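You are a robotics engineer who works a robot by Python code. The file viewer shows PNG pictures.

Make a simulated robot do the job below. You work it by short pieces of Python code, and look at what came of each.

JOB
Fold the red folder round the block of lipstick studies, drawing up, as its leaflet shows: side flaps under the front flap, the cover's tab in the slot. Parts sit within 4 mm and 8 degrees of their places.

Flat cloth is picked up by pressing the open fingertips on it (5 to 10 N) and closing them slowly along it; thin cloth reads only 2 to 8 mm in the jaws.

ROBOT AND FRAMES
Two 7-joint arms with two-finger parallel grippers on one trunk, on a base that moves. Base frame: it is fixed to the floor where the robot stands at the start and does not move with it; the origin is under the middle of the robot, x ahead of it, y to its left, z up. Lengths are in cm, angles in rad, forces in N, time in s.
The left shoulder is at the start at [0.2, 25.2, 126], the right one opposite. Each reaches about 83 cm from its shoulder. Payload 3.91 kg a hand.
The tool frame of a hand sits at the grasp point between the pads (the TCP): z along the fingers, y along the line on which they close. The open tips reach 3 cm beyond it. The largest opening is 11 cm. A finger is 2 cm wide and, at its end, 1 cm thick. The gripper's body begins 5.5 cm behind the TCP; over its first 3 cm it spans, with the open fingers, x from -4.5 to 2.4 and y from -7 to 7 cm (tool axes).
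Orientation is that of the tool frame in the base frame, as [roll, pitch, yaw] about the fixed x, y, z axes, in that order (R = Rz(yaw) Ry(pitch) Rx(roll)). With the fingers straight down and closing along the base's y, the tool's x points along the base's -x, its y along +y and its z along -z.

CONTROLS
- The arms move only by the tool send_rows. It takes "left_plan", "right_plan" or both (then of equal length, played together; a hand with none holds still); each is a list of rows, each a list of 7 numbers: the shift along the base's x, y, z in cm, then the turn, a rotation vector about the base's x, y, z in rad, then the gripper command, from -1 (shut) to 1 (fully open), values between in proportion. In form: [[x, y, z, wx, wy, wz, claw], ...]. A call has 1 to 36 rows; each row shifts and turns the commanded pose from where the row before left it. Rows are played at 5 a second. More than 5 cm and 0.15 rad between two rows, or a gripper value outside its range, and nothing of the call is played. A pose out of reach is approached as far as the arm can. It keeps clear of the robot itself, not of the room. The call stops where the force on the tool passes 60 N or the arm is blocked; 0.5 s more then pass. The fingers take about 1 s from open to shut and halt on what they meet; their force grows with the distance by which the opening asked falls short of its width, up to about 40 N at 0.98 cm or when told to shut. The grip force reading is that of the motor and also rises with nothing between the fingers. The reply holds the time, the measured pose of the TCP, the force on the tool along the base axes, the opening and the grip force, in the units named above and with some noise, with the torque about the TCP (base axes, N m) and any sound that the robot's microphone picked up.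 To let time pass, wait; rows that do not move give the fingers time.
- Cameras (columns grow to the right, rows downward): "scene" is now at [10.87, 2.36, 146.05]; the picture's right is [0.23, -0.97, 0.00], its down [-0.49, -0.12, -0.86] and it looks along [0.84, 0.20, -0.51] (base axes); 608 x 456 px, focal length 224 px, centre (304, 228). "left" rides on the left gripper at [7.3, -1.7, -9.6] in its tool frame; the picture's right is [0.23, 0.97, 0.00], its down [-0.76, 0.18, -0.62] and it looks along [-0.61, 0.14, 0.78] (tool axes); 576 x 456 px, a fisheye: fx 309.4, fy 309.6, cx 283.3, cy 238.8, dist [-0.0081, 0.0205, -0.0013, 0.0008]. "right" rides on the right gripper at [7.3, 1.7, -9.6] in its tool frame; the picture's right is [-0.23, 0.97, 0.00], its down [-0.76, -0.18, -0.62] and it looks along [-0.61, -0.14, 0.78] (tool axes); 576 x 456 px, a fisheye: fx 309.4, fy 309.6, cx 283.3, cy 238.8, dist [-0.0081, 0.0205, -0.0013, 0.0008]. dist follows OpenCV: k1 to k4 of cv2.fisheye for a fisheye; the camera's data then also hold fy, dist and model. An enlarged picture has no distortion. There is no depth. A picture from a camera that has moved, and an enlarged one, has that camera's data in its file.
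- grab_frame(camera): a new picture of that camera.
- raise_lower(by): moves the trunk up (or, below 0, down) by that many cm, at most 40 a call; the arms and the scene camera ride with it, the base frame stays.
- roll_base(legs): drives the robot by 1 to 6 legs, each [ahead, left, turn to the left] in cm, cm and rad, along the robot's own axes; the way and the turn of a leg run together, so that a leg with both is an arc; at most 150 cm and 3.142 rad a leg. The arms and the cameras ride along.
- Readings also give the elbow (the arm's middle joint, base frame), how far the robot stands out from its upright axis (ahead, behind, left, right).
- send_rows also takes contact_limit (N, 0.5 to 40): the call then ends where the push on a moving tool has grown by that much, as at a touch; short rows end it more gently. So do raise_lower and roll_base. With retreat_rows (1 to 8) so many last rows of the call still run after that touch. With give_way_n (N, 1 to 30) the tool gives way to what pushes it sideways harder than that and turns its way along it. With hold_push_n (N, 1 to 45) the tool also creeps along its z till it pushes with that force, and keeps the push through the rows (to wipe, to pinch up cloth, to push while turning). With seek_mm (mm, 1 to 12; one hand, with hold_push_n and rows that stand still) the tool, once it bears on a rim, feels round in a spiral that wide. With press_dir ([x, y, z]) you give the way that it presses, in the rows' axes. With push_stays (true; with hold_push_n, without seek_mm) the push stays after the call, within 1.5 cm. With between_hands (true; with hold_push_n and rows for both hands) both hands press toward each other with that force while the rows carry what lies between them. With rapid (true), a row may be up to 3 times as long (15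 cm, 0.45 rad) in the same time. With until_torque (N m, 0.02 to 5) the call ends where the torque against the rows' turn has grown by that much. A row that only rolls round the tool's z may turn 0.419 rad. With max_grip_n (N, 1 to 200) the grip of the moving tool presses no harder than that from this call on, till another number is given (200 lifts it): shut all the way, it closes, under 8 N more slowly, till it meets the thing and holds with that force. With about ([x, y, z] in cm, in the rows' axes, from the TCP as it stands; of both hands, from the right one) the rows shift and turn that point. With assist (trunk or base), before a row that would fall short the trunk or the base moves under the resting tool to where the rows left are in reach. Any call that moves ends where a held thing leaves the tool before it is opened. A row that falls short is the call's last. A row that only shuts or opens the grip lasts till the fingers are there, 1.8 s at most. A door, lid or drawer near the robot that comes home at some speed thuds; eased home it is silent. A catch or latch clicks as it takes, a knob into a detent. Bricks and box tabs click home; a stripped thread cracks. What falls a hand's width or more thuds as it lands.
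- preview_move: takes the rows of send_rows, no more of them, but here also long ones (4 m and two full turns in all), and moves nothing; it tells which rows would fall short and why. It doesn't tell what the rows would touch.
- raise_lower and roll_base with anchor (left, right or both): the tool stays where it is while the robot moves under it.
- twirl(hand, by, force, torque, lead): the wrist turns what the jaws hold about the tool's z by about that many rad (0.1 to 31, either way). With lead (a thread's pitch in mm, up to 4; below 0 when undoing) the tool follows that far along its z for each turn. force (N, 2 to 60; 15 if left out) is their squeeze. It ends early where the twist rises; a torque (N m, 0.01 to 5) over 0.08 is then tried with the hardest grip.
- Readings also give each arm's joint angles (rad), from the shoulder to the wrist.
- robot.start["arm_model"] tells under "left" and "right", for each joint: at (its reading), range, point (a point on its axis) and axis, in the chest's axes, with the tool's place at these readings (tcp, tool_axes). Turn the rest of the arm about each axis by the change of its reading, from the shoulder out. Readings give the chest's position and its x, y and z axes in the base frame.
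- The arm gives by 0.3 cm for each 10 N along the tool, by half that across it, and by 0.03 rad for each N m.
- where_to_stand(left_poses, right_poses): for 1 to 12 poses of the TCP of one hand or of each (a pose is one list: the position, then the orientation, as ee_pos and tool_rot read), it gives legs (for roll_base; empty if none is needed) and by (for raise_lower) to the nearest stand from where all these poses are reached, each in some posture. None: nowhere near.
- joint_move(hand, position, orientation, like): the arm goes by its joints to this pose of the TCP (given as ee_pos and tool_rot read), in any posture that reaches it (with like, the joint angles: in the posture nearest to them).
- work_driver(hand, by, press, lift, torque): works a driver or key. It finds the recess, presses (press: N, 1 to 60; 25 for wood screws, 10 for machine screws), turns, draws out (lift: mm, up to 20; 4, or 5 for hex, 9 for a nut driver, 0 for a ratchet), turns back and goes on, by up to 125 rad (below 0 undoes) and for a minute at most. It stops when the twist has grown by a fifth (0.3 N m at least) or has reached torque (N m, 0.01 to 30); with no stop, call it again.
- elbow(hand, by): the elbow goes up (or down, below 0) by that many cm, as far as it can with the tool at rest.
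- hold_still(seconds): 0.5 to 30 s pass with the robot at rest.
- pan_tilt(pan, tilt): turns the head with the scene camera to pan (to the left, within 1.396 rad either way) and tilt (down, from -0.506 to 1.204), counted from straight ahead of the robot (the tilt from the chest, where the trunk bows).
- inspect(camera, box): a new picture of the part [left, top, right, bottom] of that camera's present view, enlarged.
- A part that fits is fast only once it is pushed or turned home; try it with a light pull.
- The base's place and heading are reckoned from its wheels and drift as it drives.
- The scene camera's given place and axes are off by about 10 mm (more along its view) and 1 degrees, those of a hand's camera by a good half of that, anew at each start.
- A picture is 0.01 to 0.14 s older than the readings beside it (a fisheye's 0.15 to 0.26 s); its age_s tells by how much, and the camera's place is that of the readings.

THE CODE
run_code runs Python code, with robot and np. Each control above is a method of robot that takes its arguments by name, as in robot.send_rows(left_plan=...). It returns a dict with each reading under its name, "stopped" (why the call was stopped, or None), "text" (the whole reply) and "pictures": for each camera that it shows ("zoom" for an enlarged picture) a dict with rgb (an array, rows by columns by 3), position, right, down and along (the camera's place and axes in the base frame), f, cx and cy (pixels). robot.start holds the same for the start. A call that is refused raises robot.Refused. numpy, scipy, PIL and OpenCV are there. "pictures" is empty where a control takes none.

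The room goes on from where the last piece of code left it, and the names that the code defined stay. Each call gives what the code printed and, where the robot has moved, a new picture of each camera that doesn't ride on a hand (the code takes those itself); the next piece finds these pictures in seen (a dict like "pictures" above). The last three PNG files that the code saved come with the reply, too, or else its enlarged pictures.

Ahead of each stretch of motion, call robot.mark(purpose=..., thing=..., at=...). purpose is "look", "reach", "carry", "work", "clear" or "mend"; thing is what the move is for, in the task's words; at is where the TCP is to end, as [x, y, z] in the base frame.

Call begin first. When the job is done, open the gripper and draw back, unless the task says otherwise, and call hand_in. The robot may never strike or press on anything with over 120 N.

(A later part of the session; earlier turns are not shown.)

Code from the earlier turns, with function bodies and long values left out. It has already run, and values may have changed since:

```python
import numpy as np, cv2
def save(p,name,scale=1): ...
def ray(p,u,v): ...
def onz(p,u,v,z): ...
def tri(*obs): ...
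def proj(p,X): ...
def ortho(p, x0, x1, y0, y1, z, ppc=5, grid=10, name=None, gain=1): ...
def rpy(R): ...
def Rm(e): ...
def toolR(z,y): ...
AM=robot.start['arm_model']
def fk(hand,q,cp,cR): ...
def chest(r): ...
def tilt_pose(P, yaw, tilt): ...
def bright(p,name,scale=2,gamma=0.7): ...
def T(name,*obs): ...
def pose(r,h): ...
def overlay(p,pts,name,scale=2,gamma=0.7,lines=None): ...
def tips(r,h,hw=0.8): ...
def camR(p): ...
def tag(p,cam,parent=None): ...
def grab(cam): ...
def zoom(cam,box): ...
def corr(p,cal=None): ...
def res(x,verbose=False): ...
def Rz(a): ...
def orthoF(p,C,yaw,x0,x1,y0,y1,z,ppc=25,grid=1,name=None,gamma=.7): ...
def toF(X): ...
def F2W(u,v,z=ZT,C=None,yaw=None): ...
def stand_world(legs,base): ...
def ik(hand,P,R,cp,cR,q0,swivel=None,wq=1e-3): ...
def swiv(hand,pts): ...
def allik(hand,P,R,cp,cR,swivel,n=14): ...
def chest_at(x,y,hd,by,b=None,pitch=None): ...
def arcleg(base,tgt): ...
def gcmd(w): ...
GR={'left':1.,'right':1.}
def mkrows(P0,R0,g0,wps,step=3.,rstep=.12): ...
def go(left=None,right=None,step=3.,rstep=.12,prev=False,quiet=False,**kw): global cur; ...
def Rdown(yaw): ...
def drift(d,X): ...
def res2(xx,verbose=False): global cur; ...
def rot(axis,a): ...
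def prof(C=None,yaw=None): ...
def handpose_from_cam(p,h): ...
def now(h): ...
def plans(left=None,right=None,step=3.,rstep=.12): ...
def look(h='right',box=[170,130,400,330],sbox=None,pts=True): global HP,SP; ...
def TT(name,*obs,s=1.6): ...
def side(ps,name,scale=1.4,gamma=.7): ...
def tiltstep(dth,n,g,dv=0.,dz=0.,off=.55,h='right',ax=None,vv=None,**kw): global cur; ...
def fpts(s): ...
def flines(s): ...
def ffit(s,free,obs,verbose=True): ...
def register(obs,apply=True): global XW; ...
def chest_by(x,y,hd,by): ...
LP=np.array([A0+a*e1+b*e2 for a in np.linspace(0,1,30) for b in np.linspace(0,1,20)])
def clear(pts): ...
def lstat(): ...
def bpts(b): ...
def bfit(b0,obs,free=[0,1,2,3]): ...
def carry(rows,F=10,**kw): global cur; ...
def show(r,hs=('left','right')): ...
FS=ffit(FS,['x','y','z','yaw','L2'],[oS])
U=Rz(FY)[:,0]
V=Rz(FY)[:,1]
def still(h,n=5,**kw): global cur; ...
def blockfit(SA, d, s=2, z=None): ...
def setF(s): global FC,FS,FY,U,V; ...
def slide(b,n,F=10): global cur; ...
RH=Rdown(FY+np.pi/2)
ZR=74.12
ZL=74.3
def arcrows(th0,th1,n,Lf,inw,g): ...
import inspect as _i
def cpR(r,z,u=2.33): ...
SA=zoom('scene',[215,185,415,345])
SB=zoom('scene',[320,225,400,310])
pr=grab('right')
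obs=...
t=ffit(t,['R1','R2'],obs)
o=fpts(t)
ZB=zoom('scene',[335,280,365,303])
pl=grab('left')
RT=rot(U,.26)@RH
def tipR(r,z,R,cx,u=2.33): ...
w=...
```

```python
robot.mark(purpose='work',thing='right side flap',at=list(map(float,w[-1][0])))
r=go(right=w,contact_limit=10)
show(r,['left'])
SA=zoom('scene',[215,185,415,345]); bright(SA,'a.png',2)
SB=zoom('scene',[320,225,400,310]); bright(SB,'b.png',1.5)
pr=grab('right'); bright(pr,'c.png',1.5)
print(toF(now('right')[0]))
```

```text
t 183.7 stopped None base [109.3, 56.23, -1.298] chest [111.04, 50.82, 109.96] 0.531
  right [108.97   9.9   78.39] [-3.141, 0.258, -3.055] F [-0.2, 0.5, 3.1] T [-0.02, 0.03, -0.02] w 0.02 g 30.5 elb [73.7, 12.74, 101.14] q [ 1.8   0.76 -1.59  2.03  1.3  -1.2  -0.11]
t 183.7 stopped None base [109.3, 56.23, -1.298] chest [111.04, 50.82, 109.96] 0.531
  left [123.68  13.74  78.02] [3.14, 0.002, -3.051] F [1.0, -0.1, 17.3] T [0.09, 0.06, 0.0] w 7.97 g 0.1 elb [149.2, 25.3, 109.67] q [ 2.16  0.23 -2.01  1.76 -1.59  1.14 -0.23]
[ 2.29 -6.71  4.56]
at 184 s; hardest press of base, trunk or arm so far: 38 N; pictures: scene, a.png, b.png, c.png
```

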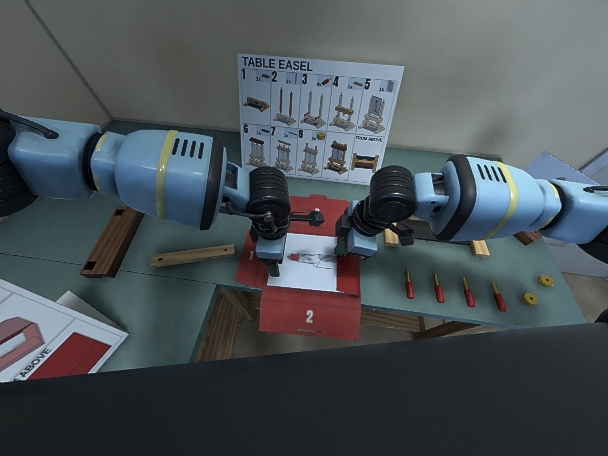

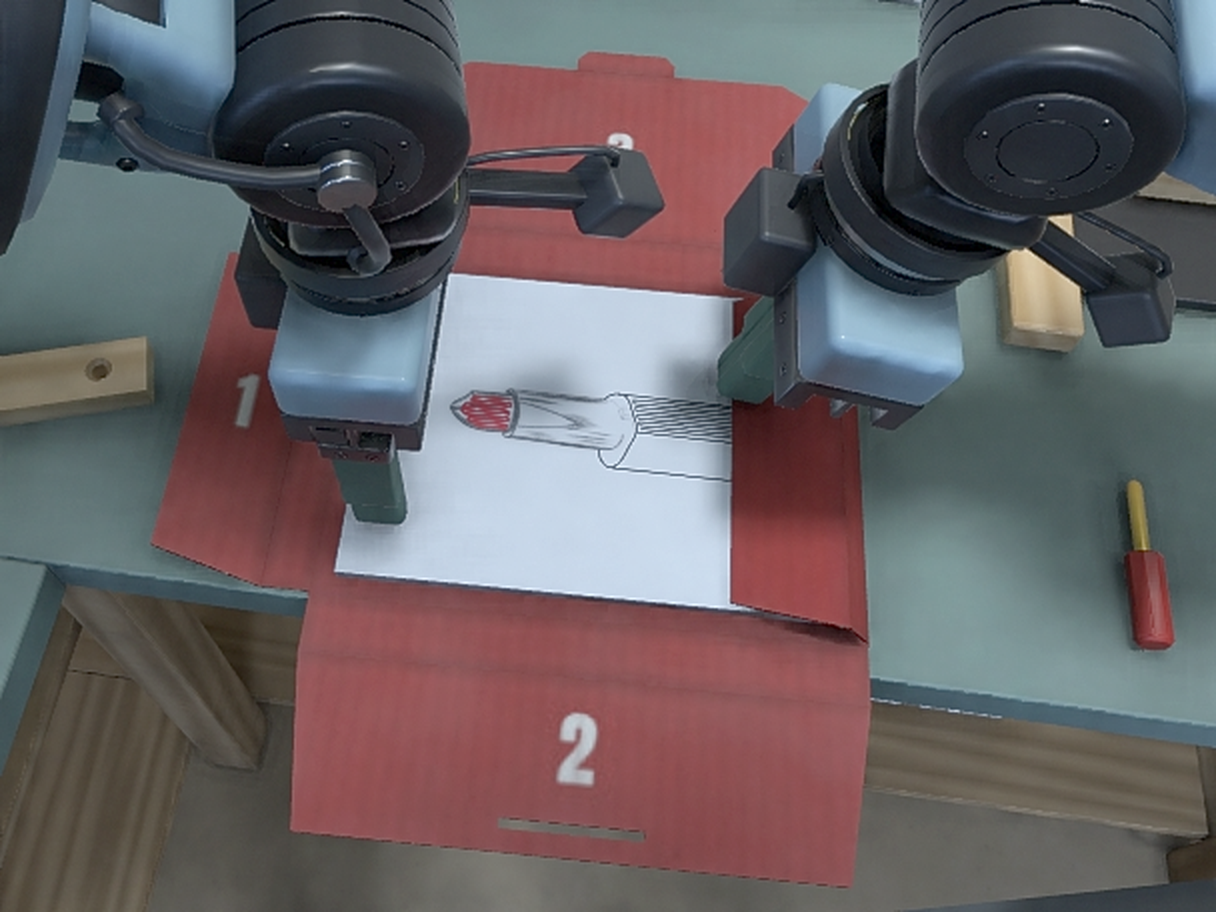

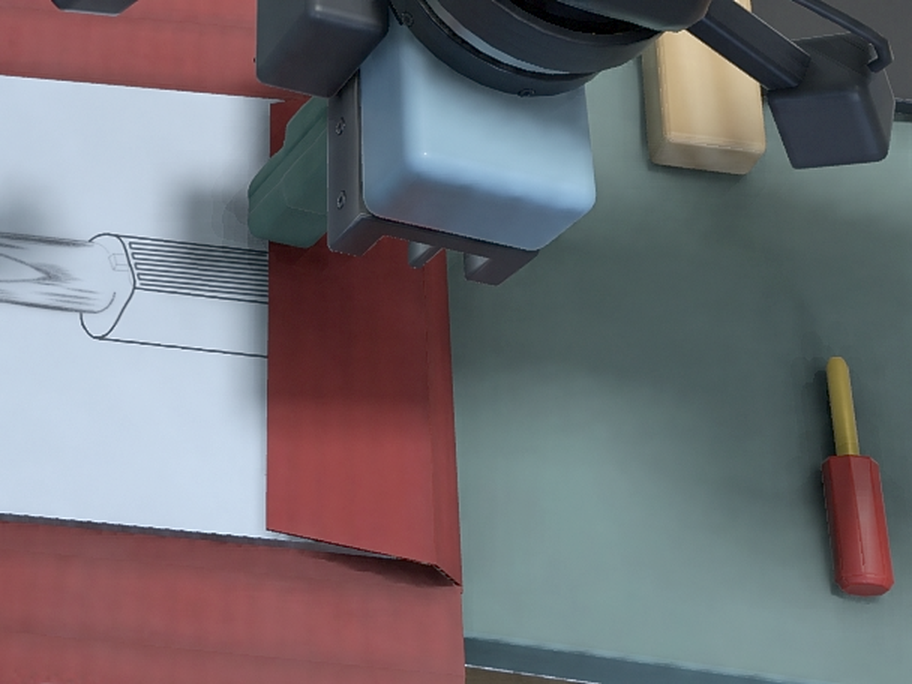

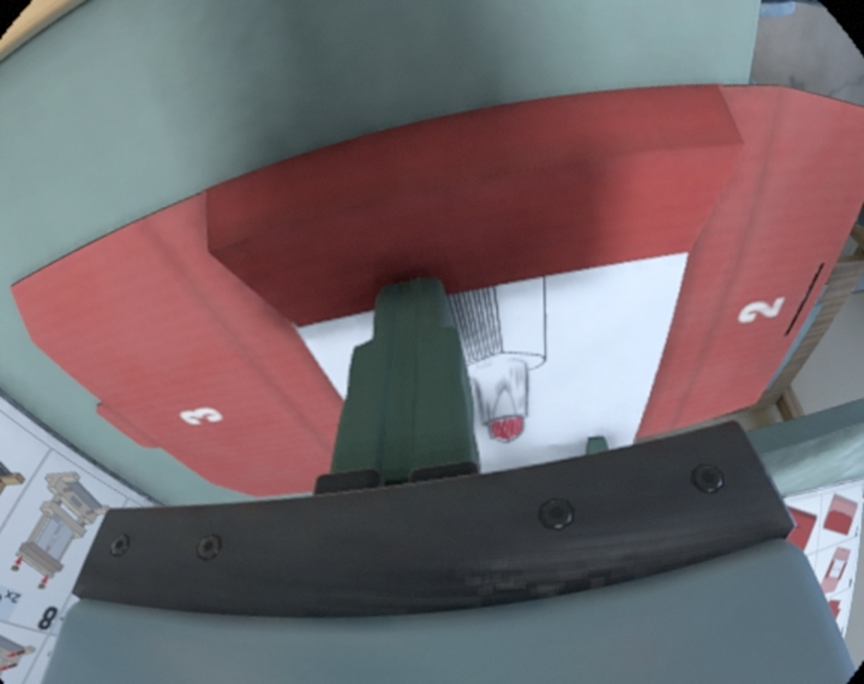

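```python
obs=[(SB,1.5,dict(nRf=(460,585),Rhf=(438,566),Ref=(268,528),Rec=(271,105))),(pr,1.5,dict(Ref=(689,251),Rec=(298,325),Rhf=(744,145),Rhc=(210,251),nRf=(720,86),nRc=(206,191)))]
t=ffit(t,['R1','R2'],obs)
t2=ffit(t,['x','y','z','R1','R2'],obs[1:])
t3=ffit(t,['x','y','R1','R2'],obs[:1])
robot.mark(purpose='work',thing='right side flap',at=list(map(float,tipR(-2.3,1.1,RT,.95))))
rows=[[0,0,0,0,0,0,-1]]*4+[list(-V*.25)+[0,0,0,-1]]*5
cur=robot.send_rows(right_plan=rows,hold_push_n=10,press_dir=[0,0,-1],push_stays=True);show(cur)
SB=zoom('scene',[320,225,400,310]); bright(SB,'b.png',1.5)
pr=grab('right'); bright(pr,'c.png',1.5)
print(toF(now('right')[0]))
```

```text
{'R1': 125.4, 'R2': 63.9} res [  5.   1.  -2.  -4.   1.  -0.   0.  -1.  -8.   0.  -8.   2.  -9.   0. -10.   4.  -8.  -2. -11.   3.]
{'x': 115.38, 'y': 13.33, 'z': 73.83, 'R1': 122.8, 'R2': 66.0} res [-0. -1.  1.  1.  0. -0. -0.  1. -1. -1.  0.  0.]
{'x': 115.45, 'y': 13.06, 'R1': 120.8, 'R2': 69.0} res [ 0.  2. -2. -3.  1.  1.  1. -1.]
t 185.9 stopped None base [109.3, 56.23, -1.298] chest [111.08, 50.87, 109.96] 0.531
  left [123.69  13.74  78.02] [3.14, 0.0, -3.051] F [0.8, -1.6, 17.3] T [0.09, 0.04, 0.02] w 7.97 g 0.0 elb [149.3, 25.66, 109.64] q [ 2.16  0.23 -2.01  1.76 -1.59  1.14 -0.23]
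  right [108.11   9.82  78.46] [-3.136, 0.272, -3.051] F [5.3, 2.4, 12.1] T [0.05, -0.18, -0.01] w 0.02 g 30.9 elb [72.5, 13.3, 101.47] q [ 1.79  0.8  -1.59  2.04  1.3  -1.19 -0.13]
[ 2.38 -7.74  4.58]
at 186 s; hardest press of base, trunk or arm so far: 38 N; pictures: scene, b.png, c.png
```

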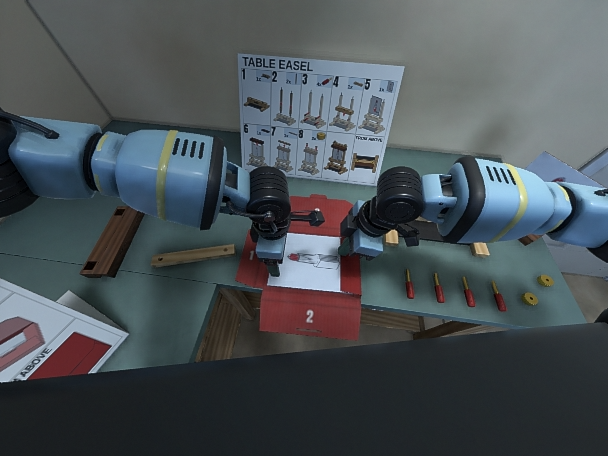

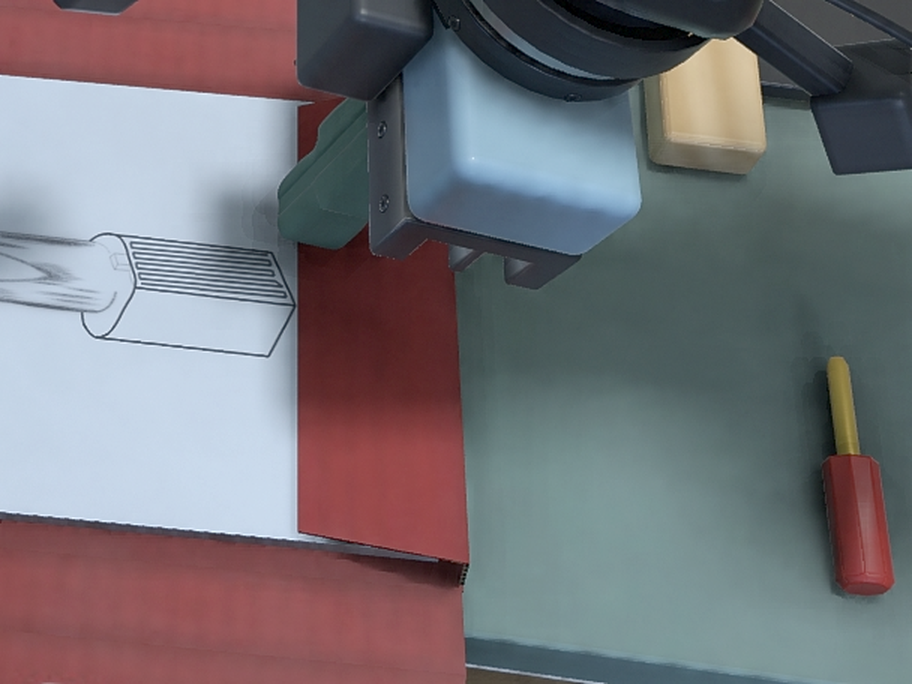

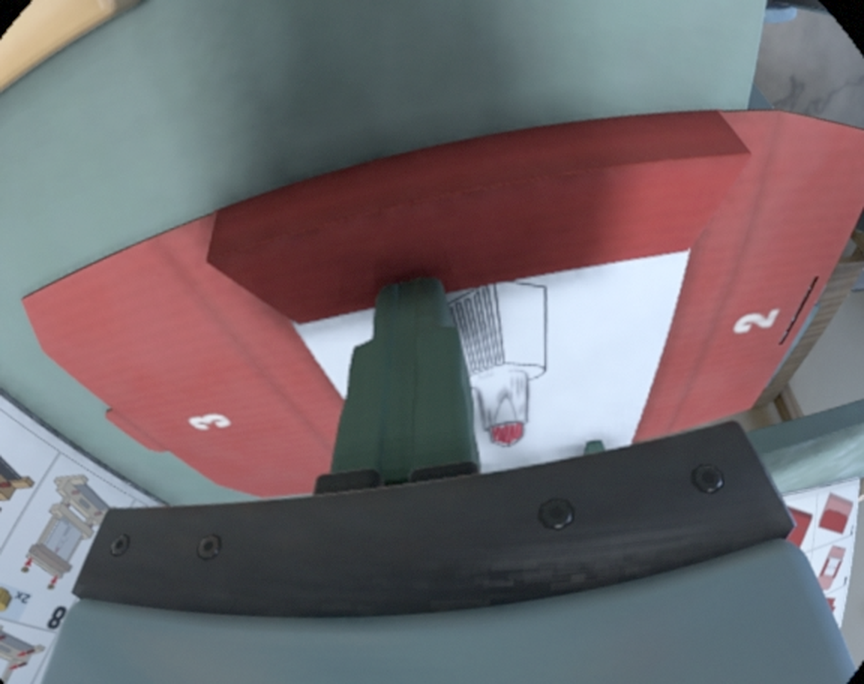

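```python
obs=[(SB,1.5,dict(nRf=(461,585),Rhf=(468,562),Ref=(299,532),Rec=(299,106))),(pr,1.5,dict(Ref=(690,248),Rec=(299,323),Rhf=(749,153),Rhc=(208,261),nRf=(720,111),nRc=(217,212)))]
t2=ffit(t,['x','y','z','R1','R2'],obs[1:])
t3=ffit(t,['x','y','R1','R2'],obs[:1])
rows=[list(-V*.2)+[0,0,0,-1]]*4
cur=robot.send_rows(right_plan=rows,hold_push_n=11,press_dir=[0,0,-1],push_stays=True);show(cur)
SB=zoom('scene',[320,225,400,310]); bright(SB,'b.png',1.5)
pr=grab('right'); bright(pr,'c.png',1.5)
print(toF(now('right')[0]))
```

```text
{'x': 115.19, 'y': 13.23, 'z': 73.87, 'R1': 99.6, 'R2': 94.1} res [-2.  0. -0.  0.  2.  0. -1. -0. -1. -1.  1. -1.]
{'x': 115.45, 'y': 13.04, 'R1': 97.5, 'R2': 96.6} res [-0.  1. -0. -0.  1. -1. -1.  1.]
t 187.1 stopped None base [109.3, 56.23, -1.298] chest [111.07, 50.86, 109.96] 0.531
  left [123.68  13.74  78.02] [3.14, 0.0, -3.051] F [0.4, -1.0, 18.3] T [0.06, 0.04, -0.02] w 7.97 g 0.1 elb [149.3, 25.66, 109.64] q [ 2.16  0.23 -2.01  1.76 -1.59  1.14 -0.23]
  right [107.     9.71  78.4 ] [-3.139, 0.269, -3.054] F [4.9, 1.4, 11.0] T [0.01, -0.11, -0.06] w 0.02 g 31.1 elb [71.43, 13.7, 101.13] q [ 1.78  0.83 -1.58  2.05  1.3  -1.19 -0.15]
[ 2.31 -8.62  4.68]
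at 187 s; hardest press of base, trunk or arm so far: 38 N; pictures: scene, b.png, c.png
```

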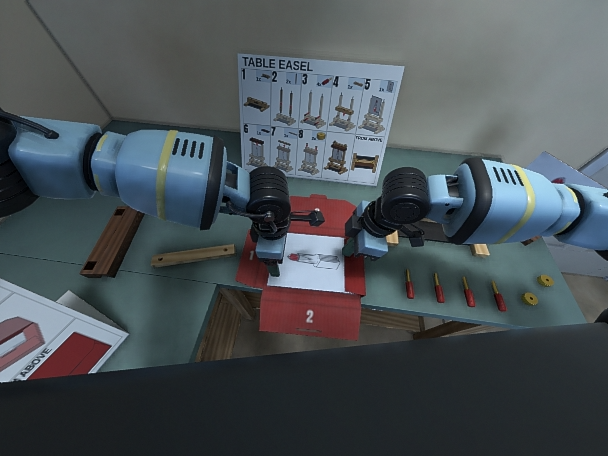

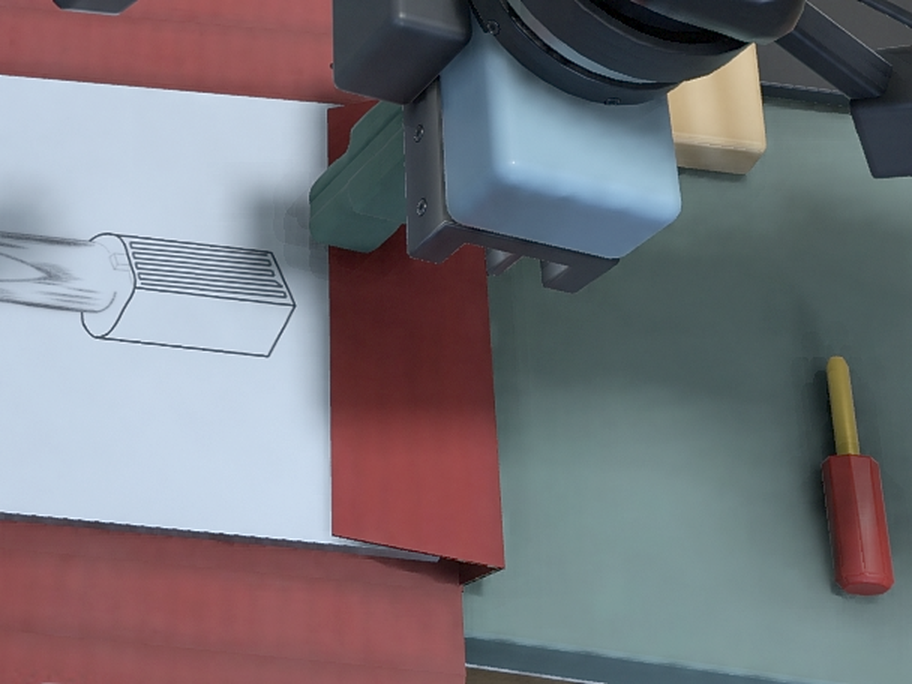

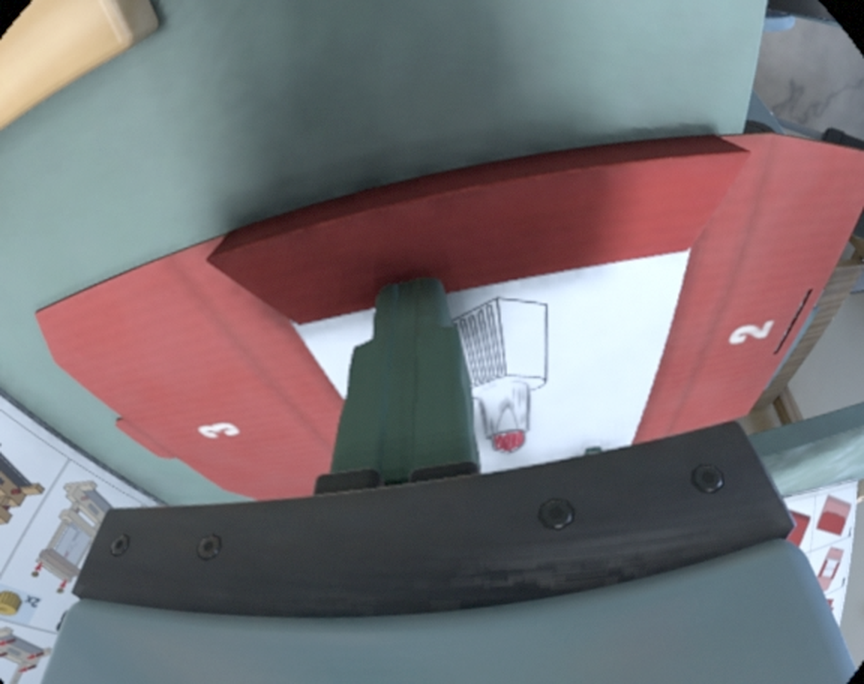

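```python
obs=[(SB,1.5,dict(nRf=(461,585),Rhf=(504,568),Ref=(333,535),Rec=(329,109))),(pr,1.5,dict(Ref=(690,248),Rec=(299,323),Rhf=(749,152),Rhc=(208,260),nRf=(717,136),nRc=(226,234)))]
t2=ffit(t,['x','y','z','R1','R2'],obs[1:])
t3=ffit(t,['x','y','R1','R2'],obs[:1])
SA=zoom('scene',[215,185,415,345]); bright(SA,'a.png',2)
```

```text
{'x': 115.13, 'y': 13.28, 'z': 74.04, 'R1': 74.3, 'R2': 119.5} res [-1. -0. -1.  1.  2. -0. -2.  1. -2. -1.  4. -1.]
{'x': 115.45, 'y': 13.05, 'R1': 68.7, 'R2': 123.7} res [-0.  1. -0. -1.  1. -0. -1.  0.]
at 187 s; hardest press of base, trunk or arm so far: 38 N; pictures: a.png
```

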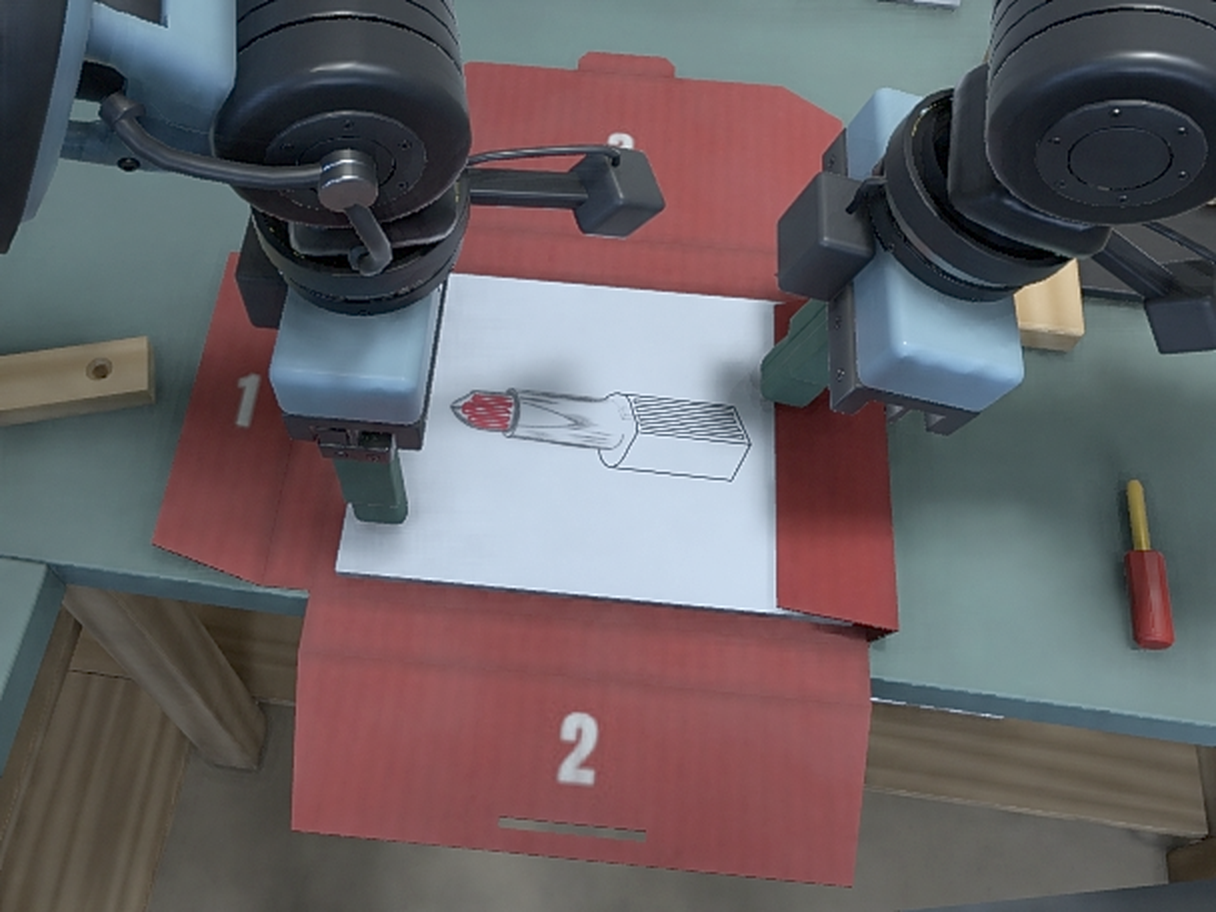

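```python
robot.mark(purpose='work',thing='right side flap',at=list(map(float,now('right')[0]+V*.68)))
rr=[list(V*.17)+[0,0,0,-1]]*4; ll=[list(V*.065)+[0,0,0,GR['left']]]*4
cur=robot.send_rows(left_plan=ll,right_plan=rr,hold_push_n=12,press_dir=[0,0,-1],push_stays=True);show(cur)
print(cur['text'][:600])
SA=zoom('scene',[215,185,415,345]); bright(SA,'a.png',2)
SB=zoom('scene',[320,225,400,310]); bright(SB,'b.png',1.5)
pr=grab('right'); bright(pr,'c.png',1.5)
print(toF(now('right')[0]),toF(now('left')[0]))
```

```text
t 188.4 stopped None base [109.29, 56.23, -1.298] chest [110.89, 50.86, 110.09] 0.531
  left [123.69  13.75  78.02] [-3.14, -0.002, -3.05] F [-4.6, -4.4, 11.7] T [0.04, 0.07, 0.05] w 7.97 g 0.0 elb [149.29, 25.23, 109.7] q [ 2.16  0.23 -2.01  1.76 -1.59  1.14 -0.23]
  right [107.54   9.8   78.4 ] [-3.14, 0.255, -3.053] F [-3.6, -0.3, 11.9] T [0.0, 0.11, 0.0] w 0.02 g 31.2 elb [72.43, 13.5, 101.27] q [ 1.79  0.81 -1.59  2.05  1.3  -1.2  -0.14]
t: 188.4
left_ee_pos: [123.69, 13.75, 78.02]
left_tool_rot: [-3.14, -0.002, -3.05]
left_contact_force: [-4.6, -4.4, 11.7]
left_still pressing with: 12
left_wrist_torque: [0.04, 0.07, 0.05]
left_gripper_width: 7.97
left_grasp_force: 0.0
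left_joint angles: [2.162, 0.232, -2.009, 1.761, -1.593, 1.141, -0.23]
left_elbow: [149.29, 25.23, 109.7]
right_ee_pos: [107.54, 9.8, 78.4]
right_tool_rot: [-3.14, 0.255, -3.053]
right_contact_force: [-3.6, -0.3, 11.9]
right_still pressing with: 12
right_wrist_torque: [0.0, 0.11, 0.0]
right_gripper_width: 0.02
right_grasp_force: 31.2
right_joint angles: [1.787, 
[ 2.38 -8.25  4.48] [-0.15  8.47  4.12]
at 188 s; hardest press of base, trunk or arm so far: 38 N; pictures: scene, a.png, b.png, c.png
```

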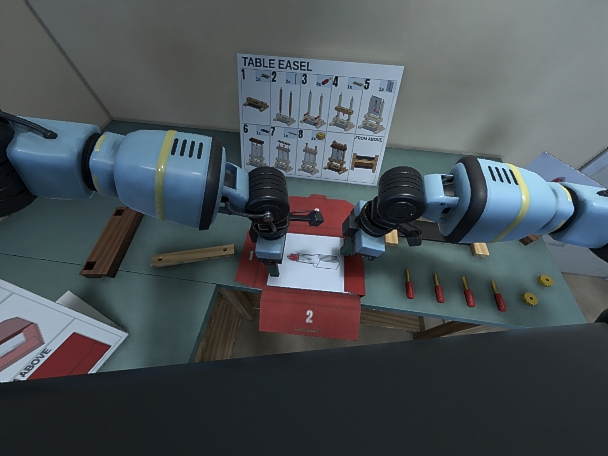

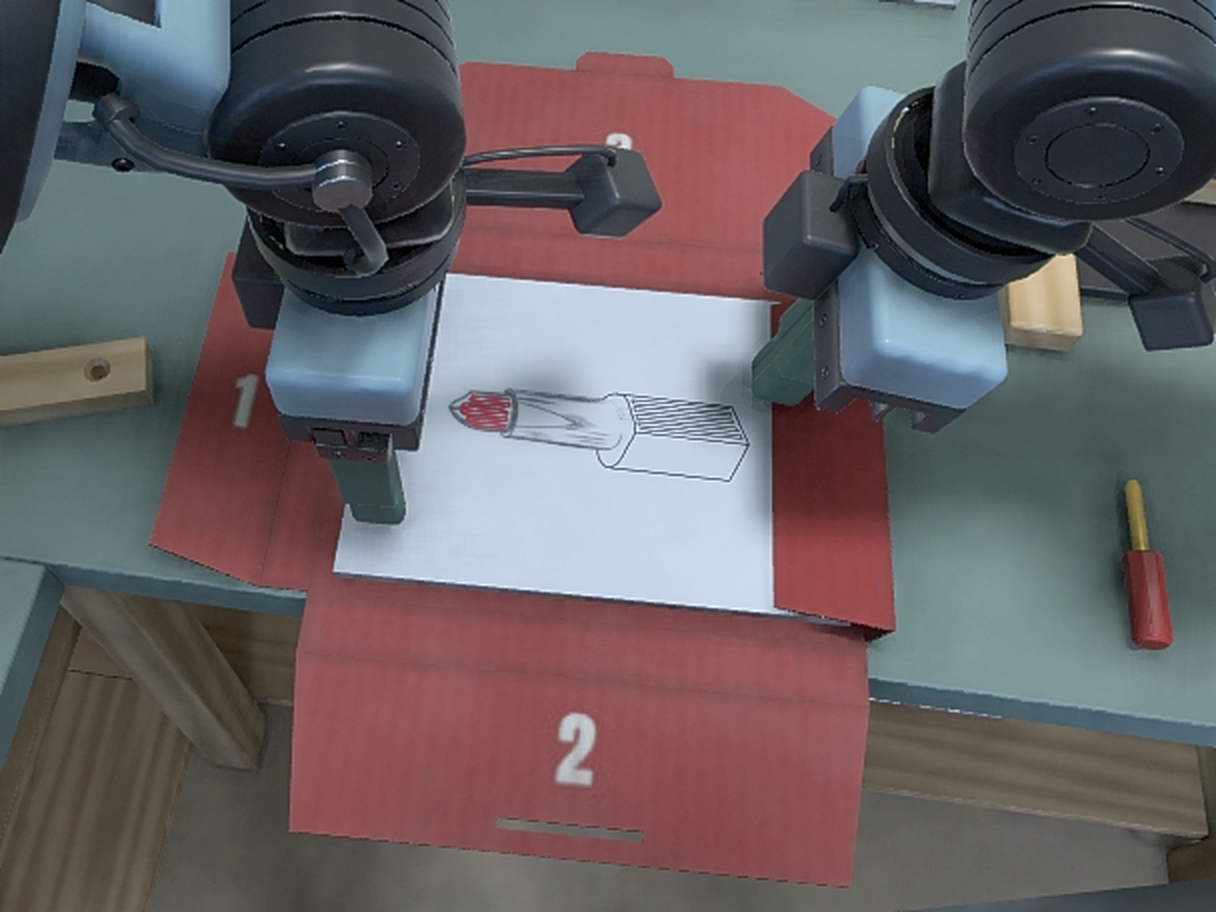

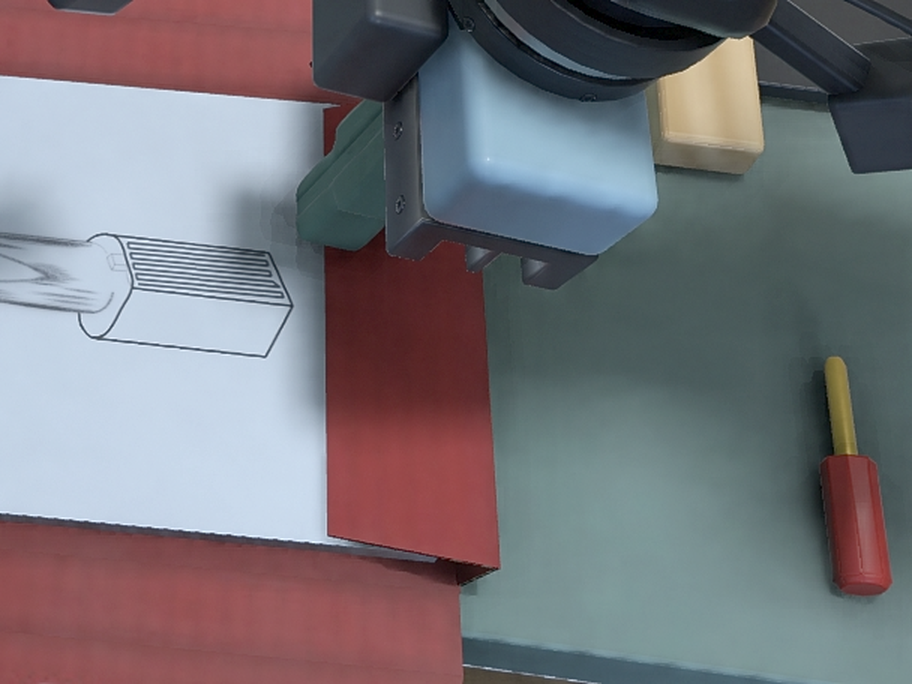

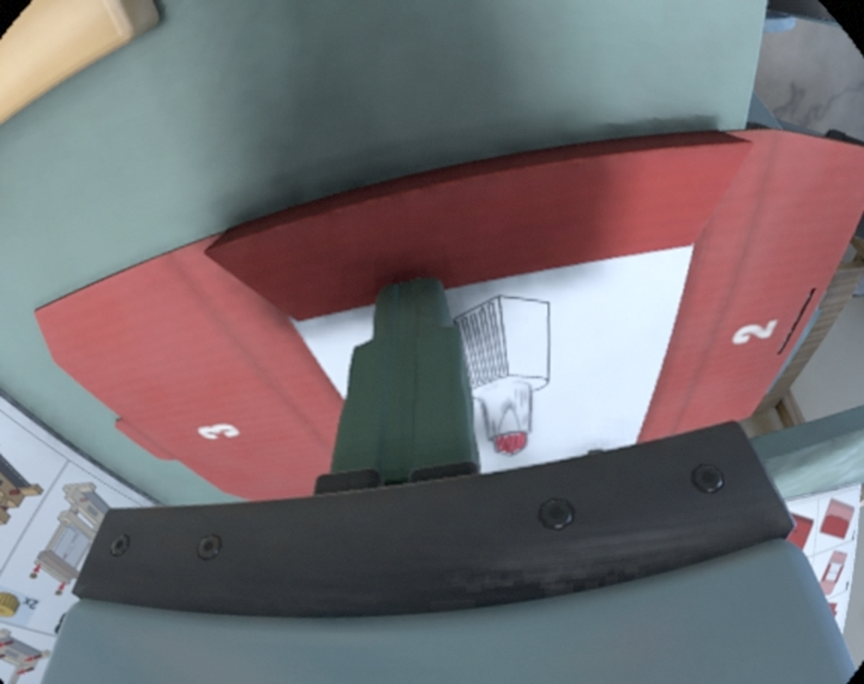

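```python
FS['R1']=np.radians(71);FS['R2']=np.radians(122)
pl=grab('left'); overlay(corr(pl),[],'c.png',scale=2,lines=flines(FS)); bright(pl,'b.png',2)
c=corr(SA);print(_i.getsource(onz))
for uv in [(48,565),(0,690),(304,592),(150,337),(152,390)]:
    X=onz(c,np.array(uv)/2,73.8);print(uv,X,toF(X))
```

```text
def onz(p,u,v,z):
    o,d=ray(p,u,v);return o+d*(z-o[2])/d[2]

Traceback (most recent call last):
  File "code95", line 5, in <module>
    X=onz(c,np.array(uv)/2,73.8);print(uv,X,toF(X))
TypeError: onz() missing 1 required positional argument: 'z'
at 188 s; hardest press of base, trunk or arm so far: 38 N; pictures: c.png, b.png
```

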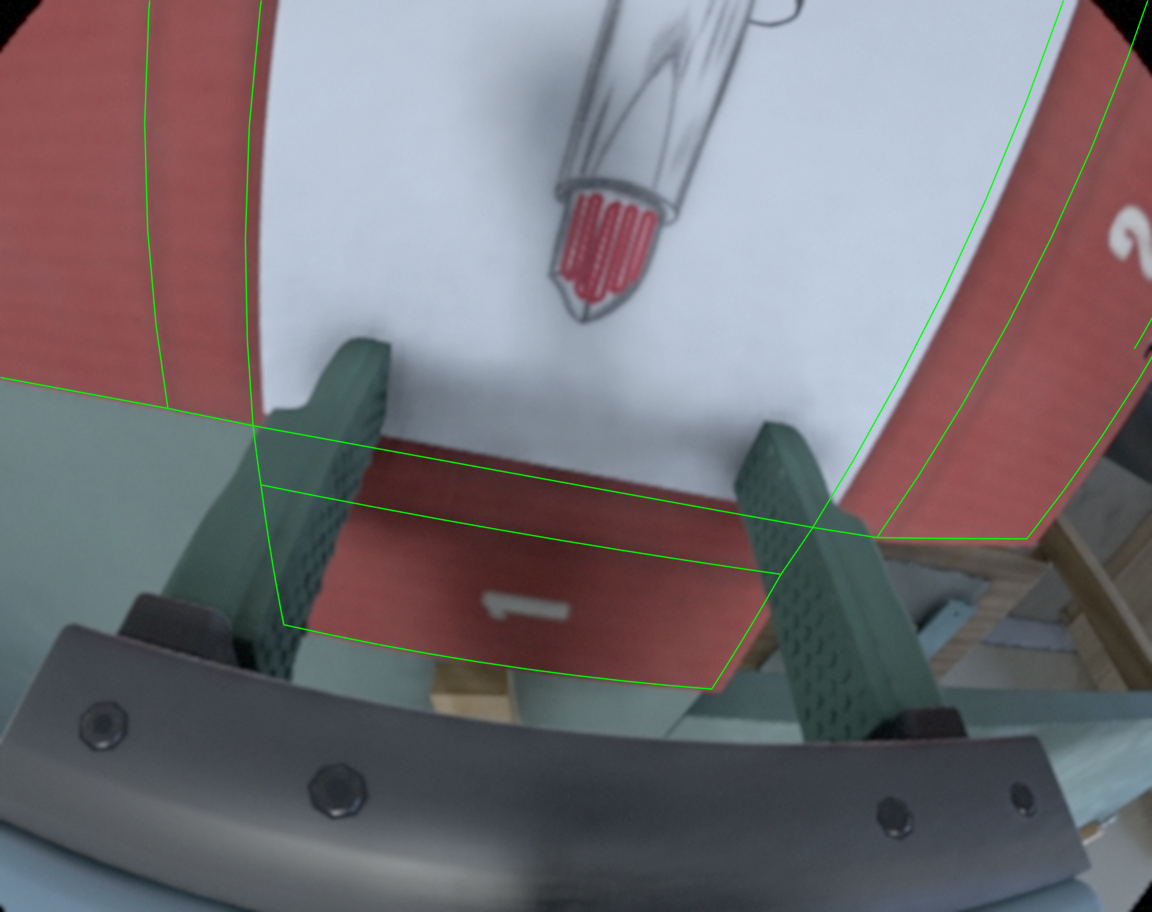

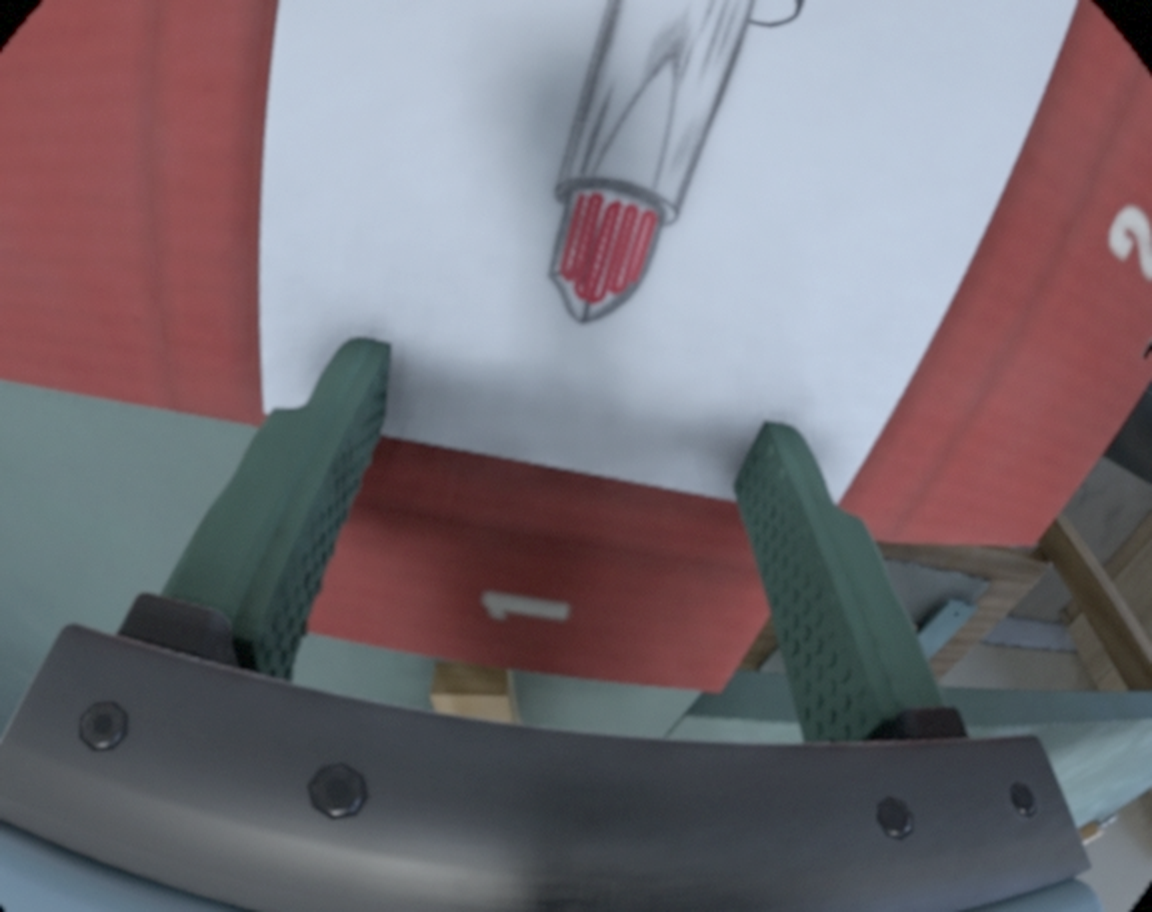

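```python
for uv in [(48,565),(0,690),(304,592),(150,337),(152,390)]:
    X=onz(c,*(np.array(uv)/2),73.8);print(uv,X,toF(X))
FL=ffit(FS,['x','y','z'],[(pl,2,dict(Lef=(721,692),FeL=(1037,546),ChL=(174,411),FhL=(885,542)))])
print(toF(np.array([FL['x'],FL['y'],FL['z']])))
def RL(b,th=0): return rot(V,th)@rot(U,-b)@RH
print(np.round(RL(.35,-.5)[:,2]@np.array([U,V,[0,0,1]]).T,2))
def tipL(u,r,z,R,cx,w=11.): return F2W(u,11.12+r,ZL+z)-R@np.array([cx,-w/2,3.])
R1=RL(.35)
P0,_=now('left')
w=[(P0+[0,0,1.6]+V*.5-U*1.,RH,gcmd(8.3),1),(tipL(-3.5,4.5,3.4,RL(.25),.95),RL(.25),1,4),(tipL(-6.,6.9,2.6,R1,.95),R1,1,2),(tipL(-6.1,6.9,.95,R1,.95),R1,1,2)]
for a in w: print(toF(a[0]))
go(left=w,prev=True)
```

```text
(48, 565) [136.15  22.48  73.8 ] [-7.55 21.61 -0.11]
(0, 690) [136.04  27.42  73.8 ] [-12.48  21.95  -0.11]
(304, 592) [125.79  21.67  73.8 ] [-7.69 11.22 -0.11]
(150, 337) [135.76  11.76  73.8 ] [ 3.09 20.24 -0.11]
(152, 390) [134.76  14.26  73.8 ] [ 0.51 19.48 -0.11]
{'x': 115.26, 'y': 13.29, 'z': 74.09} res [ 0.  1. -2. -4. -0.  2.  2.  0.]
[-0.31 -0.03  0.19]
[ 0.45 -0.34 -0.82]
[-1.15  8.97  5.72]
[-9.   17.29  6.46]
[-11.5   19.95   5.48]
[-11.6   19.95   3.83]
every row is in reach
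at 188 s; hardest press of base, trunk or arm so far: 38 N; pictures: scene
```

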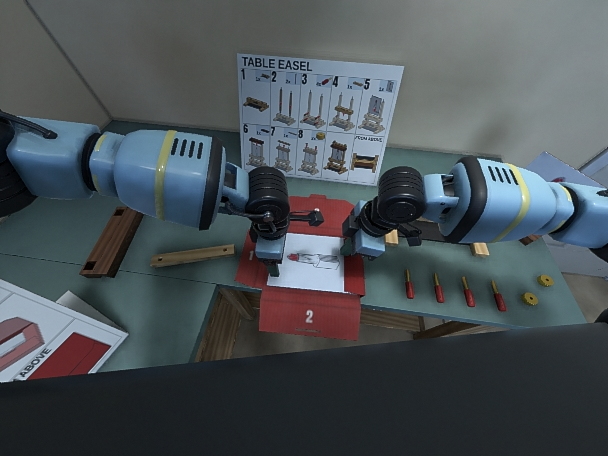

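```python
lstat()
cp,cR=chest(cur);q0=np.array(cur['left_joint angles'])
def tipL(u,r,z,R,cx,w=11.): return F2W(u-.3,11.12+r,ZL+z)-R@np.array([cx,-w/2,3.])
print(LP.min(0),LP.max(0))
poses=[('start b20',tipL(-6.1,6.9,.95,RL(.35),.95),RL(.35)),('start b10',tipL(-6.1,6.9,.95,RL(.17),.95),RL(.17)),('start b0',tipL(-6.1,6.9,.95,RL(0),.95),RL(0)),
('mid',tipL(-6.1,1,4.5,RL(.3),.95),RL(.3)),('down',tipL(-6.1,-2.3,1.4,RL(.3),-.95),RL(.3)),('scoop',tipL(-4.6,-2.3,1.4,RL(.3,-.55),-.95),RL(.3,-.55)),('up',tipL(1,-2.3,1.4,RL(.3,.2),-.95),RL(.3,.2))]
for nm,P,R in poses:
    for sw in (None,.3,.5,.7):
        q,e,pts=ik('left',P,R,cp,cR,q0,sw)
        print(nm,sw,'e%.2f'%e,'sw %.2f'%swiv('left',pts),'clear %.1f'%clear(pts),np.round(q,2),np.round(pts[3]))
print(np.array(AM['left']['range']))
```

```text
left swivel 0.34 clear 18.5  right swivel -0.04
[148.95  31.3   74.58] [176.3   75.55 100.29]
start b20 None e0.00 sw 0.28 clear 7.6 [ 2.13  0.9  -2.11  2.29 -1.77  0.85 -0.38] [165.  41. 108.]
start b20 0.3 e0.00 sw 0.30 clear 7.9 [ 2.15  0.89 -2.13  2.29 -1.77  0.83 -0.37] [165.  40. 109.]
start b20 0.5 e0.00 sw 0.50 clear 11.2 [ 2.36  0.78 -2.38  2.29 -1.74  0.65 -0.32] [163.  38. 113.]
start b20 0.7 e0.00 sw 0.67 clear 13.7 [ 2.48  0.67 -2.55  2.29 -1.72  0.49 -0.28] [161.  36. 117.]
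start b10 None e0.00 sw 0.30 clear 9.4 [ 2.18  0.77 -2.12  2.31 -1.84  1.   -0.19] [163.  37. 110.]
start b10 0.3 e0.00 sw 0.30 clear 9.3 [ 2.18  0.77 -2.12  2.31 -1.84  1.01 -0.19] [163.  37. 110.]
start b10 0.5 e0.00 sw 0.50 clear 13.3 [ 2.36  0.66 -2.33  2.31 -1.81  0.82 -0.13] [161.  35. 114.]
start b10 0.7 e0.00 sw 0.70 clear 17.1 [ 2.5   0.53 -2.51  2.31 -1.79  0.64 -0.06] [158.  33. 118.]
start b0 None e0.00 sw 0.34 clear 11.5 [ 2.22  0.62 -2.14  2.3  -1.84  1.14 -0.05] [160.  33. 111.]
start b0 0.3 e0.00 sw 0.30 clear 10.5 [ 2.18  0.64 -2.1   2.3  -1.85  1.18 -0.06] [160.  34. 110.]
start b0 0.5 e0.00 sw 0.50 clear 15.2 [ 2.35  0.54 -2.29  2.3  -1.81  0.99 -0.  ] [158.  32. 115.]
start b0 0.7 e0.00 sw 0.70 clear 19.8 [ 2.49  0.42 -2.45  2.3  -1.77  0.81  0.05] [155.  30. 119.]
mid None e0.00 sw 0.24 clear 10.2 [ 2.17  0.7  -2.01  2.33 -1.77  0.95 -0.11] [162.  35. 110.]
mid 0.3 e0.00 sw 0.30 clear 11.7 [ 2.24  0.68 -2.07  2.33 -1.76  0.9  -0.1 ] [161.  34. 111.]
mid 0.5 e0.00 sw 0.50 clear 16.3 [ 2.42  0.58 -2.27  2.33 -1.72  0.71 -0.05] [159.  33. 116.]
mid 0.7 e0.00 sw 0.70 clear 20.6 [ 2.56  0.45 -2.44  2.33 -1.7   0.52 -0.01] [156.  32. 121.]
down None e0.00 sw 0.20 clear 9.6 [ 2.08  0.52 -1.98  2.26 -1.88  0.96  0.04] [157.  31. 107.]
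down 0.3 e0.00 sw 0.30 clear 12.2 [ 2.17  0.48 -2.07  2.26 -1.86  0.87  0.08] [156.  30. 110.]
down 0.5 e0.00 sw 0.50 clear 17.6 [ 2.33  0.39 -2.24  2.26 -1.84  0.69  0.15] [154.  29. 114.]
down 0.7 e0.00 sw 0.70 clear 22.9 [ 2.46  0.27 -2.38  2.26 -1.84  0.51  0.24] [151.  28. 119.]
scoop None e0.10 sw -0.09 clear 3.6 [ 1.68  0.59 -1.93  2.4  -2.84  1.27  0.21] [158.  35.  96.]
scoop 0.3 e0.26 sw 0.24 clear 9.3 [ 1.98  0.44 -2.22  2.4  -2.84  1.18  0.52] [155.  30. 104.]
scoop 0.5 e0.40 sw 0.36 clear 12.6 [ 2.08  0.36 -2.31  2.4  -2.84  1.15  0.65] [154.  28. 106.]
scoop 0.7 e0.56 sw 0.47 clear 15.7 [ 2.16  0.29 -2.37  2.4  -2.84  1.12  0.75] [152.  27. 109.]
up None e0.00 sw 0.19 clear 11.4 [ 2.07  0.45 -1.89  1.86 -1.38  1.05 -0.41] [155.  29. 107.]
up 0.3 e0.00 sw 0.30 clear 13.6 [ 2.16  0.42 -1.99  1.86 -1.3   0.97 -0.44] [155.  28. 110.]
up 0.5 e0.00 sw 0.50 clear 18.2 [ 2.3   0.34 -2.17  1.86 -1.14  0.81 -0.51] [153.  28. 114.]
up 0.7 e0.00 sw 0.70 clear 22.8 [ 2.43  0.24 -2.33  1.86 -0.94  0.67 -0.63] [150.  27. 118.]
[[-1.15  2.97]
 [-0.4   2.57]
 [-2.57  2.57]
 [ 0.03  2.51]
 [-2.86  2.86]
 [-2.01  2.01]
 [-3.    3.  ]]
at 188 s; hardest press of base, trunk or arm so far: 38 N; pictures: none, as the robot has not moved
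```

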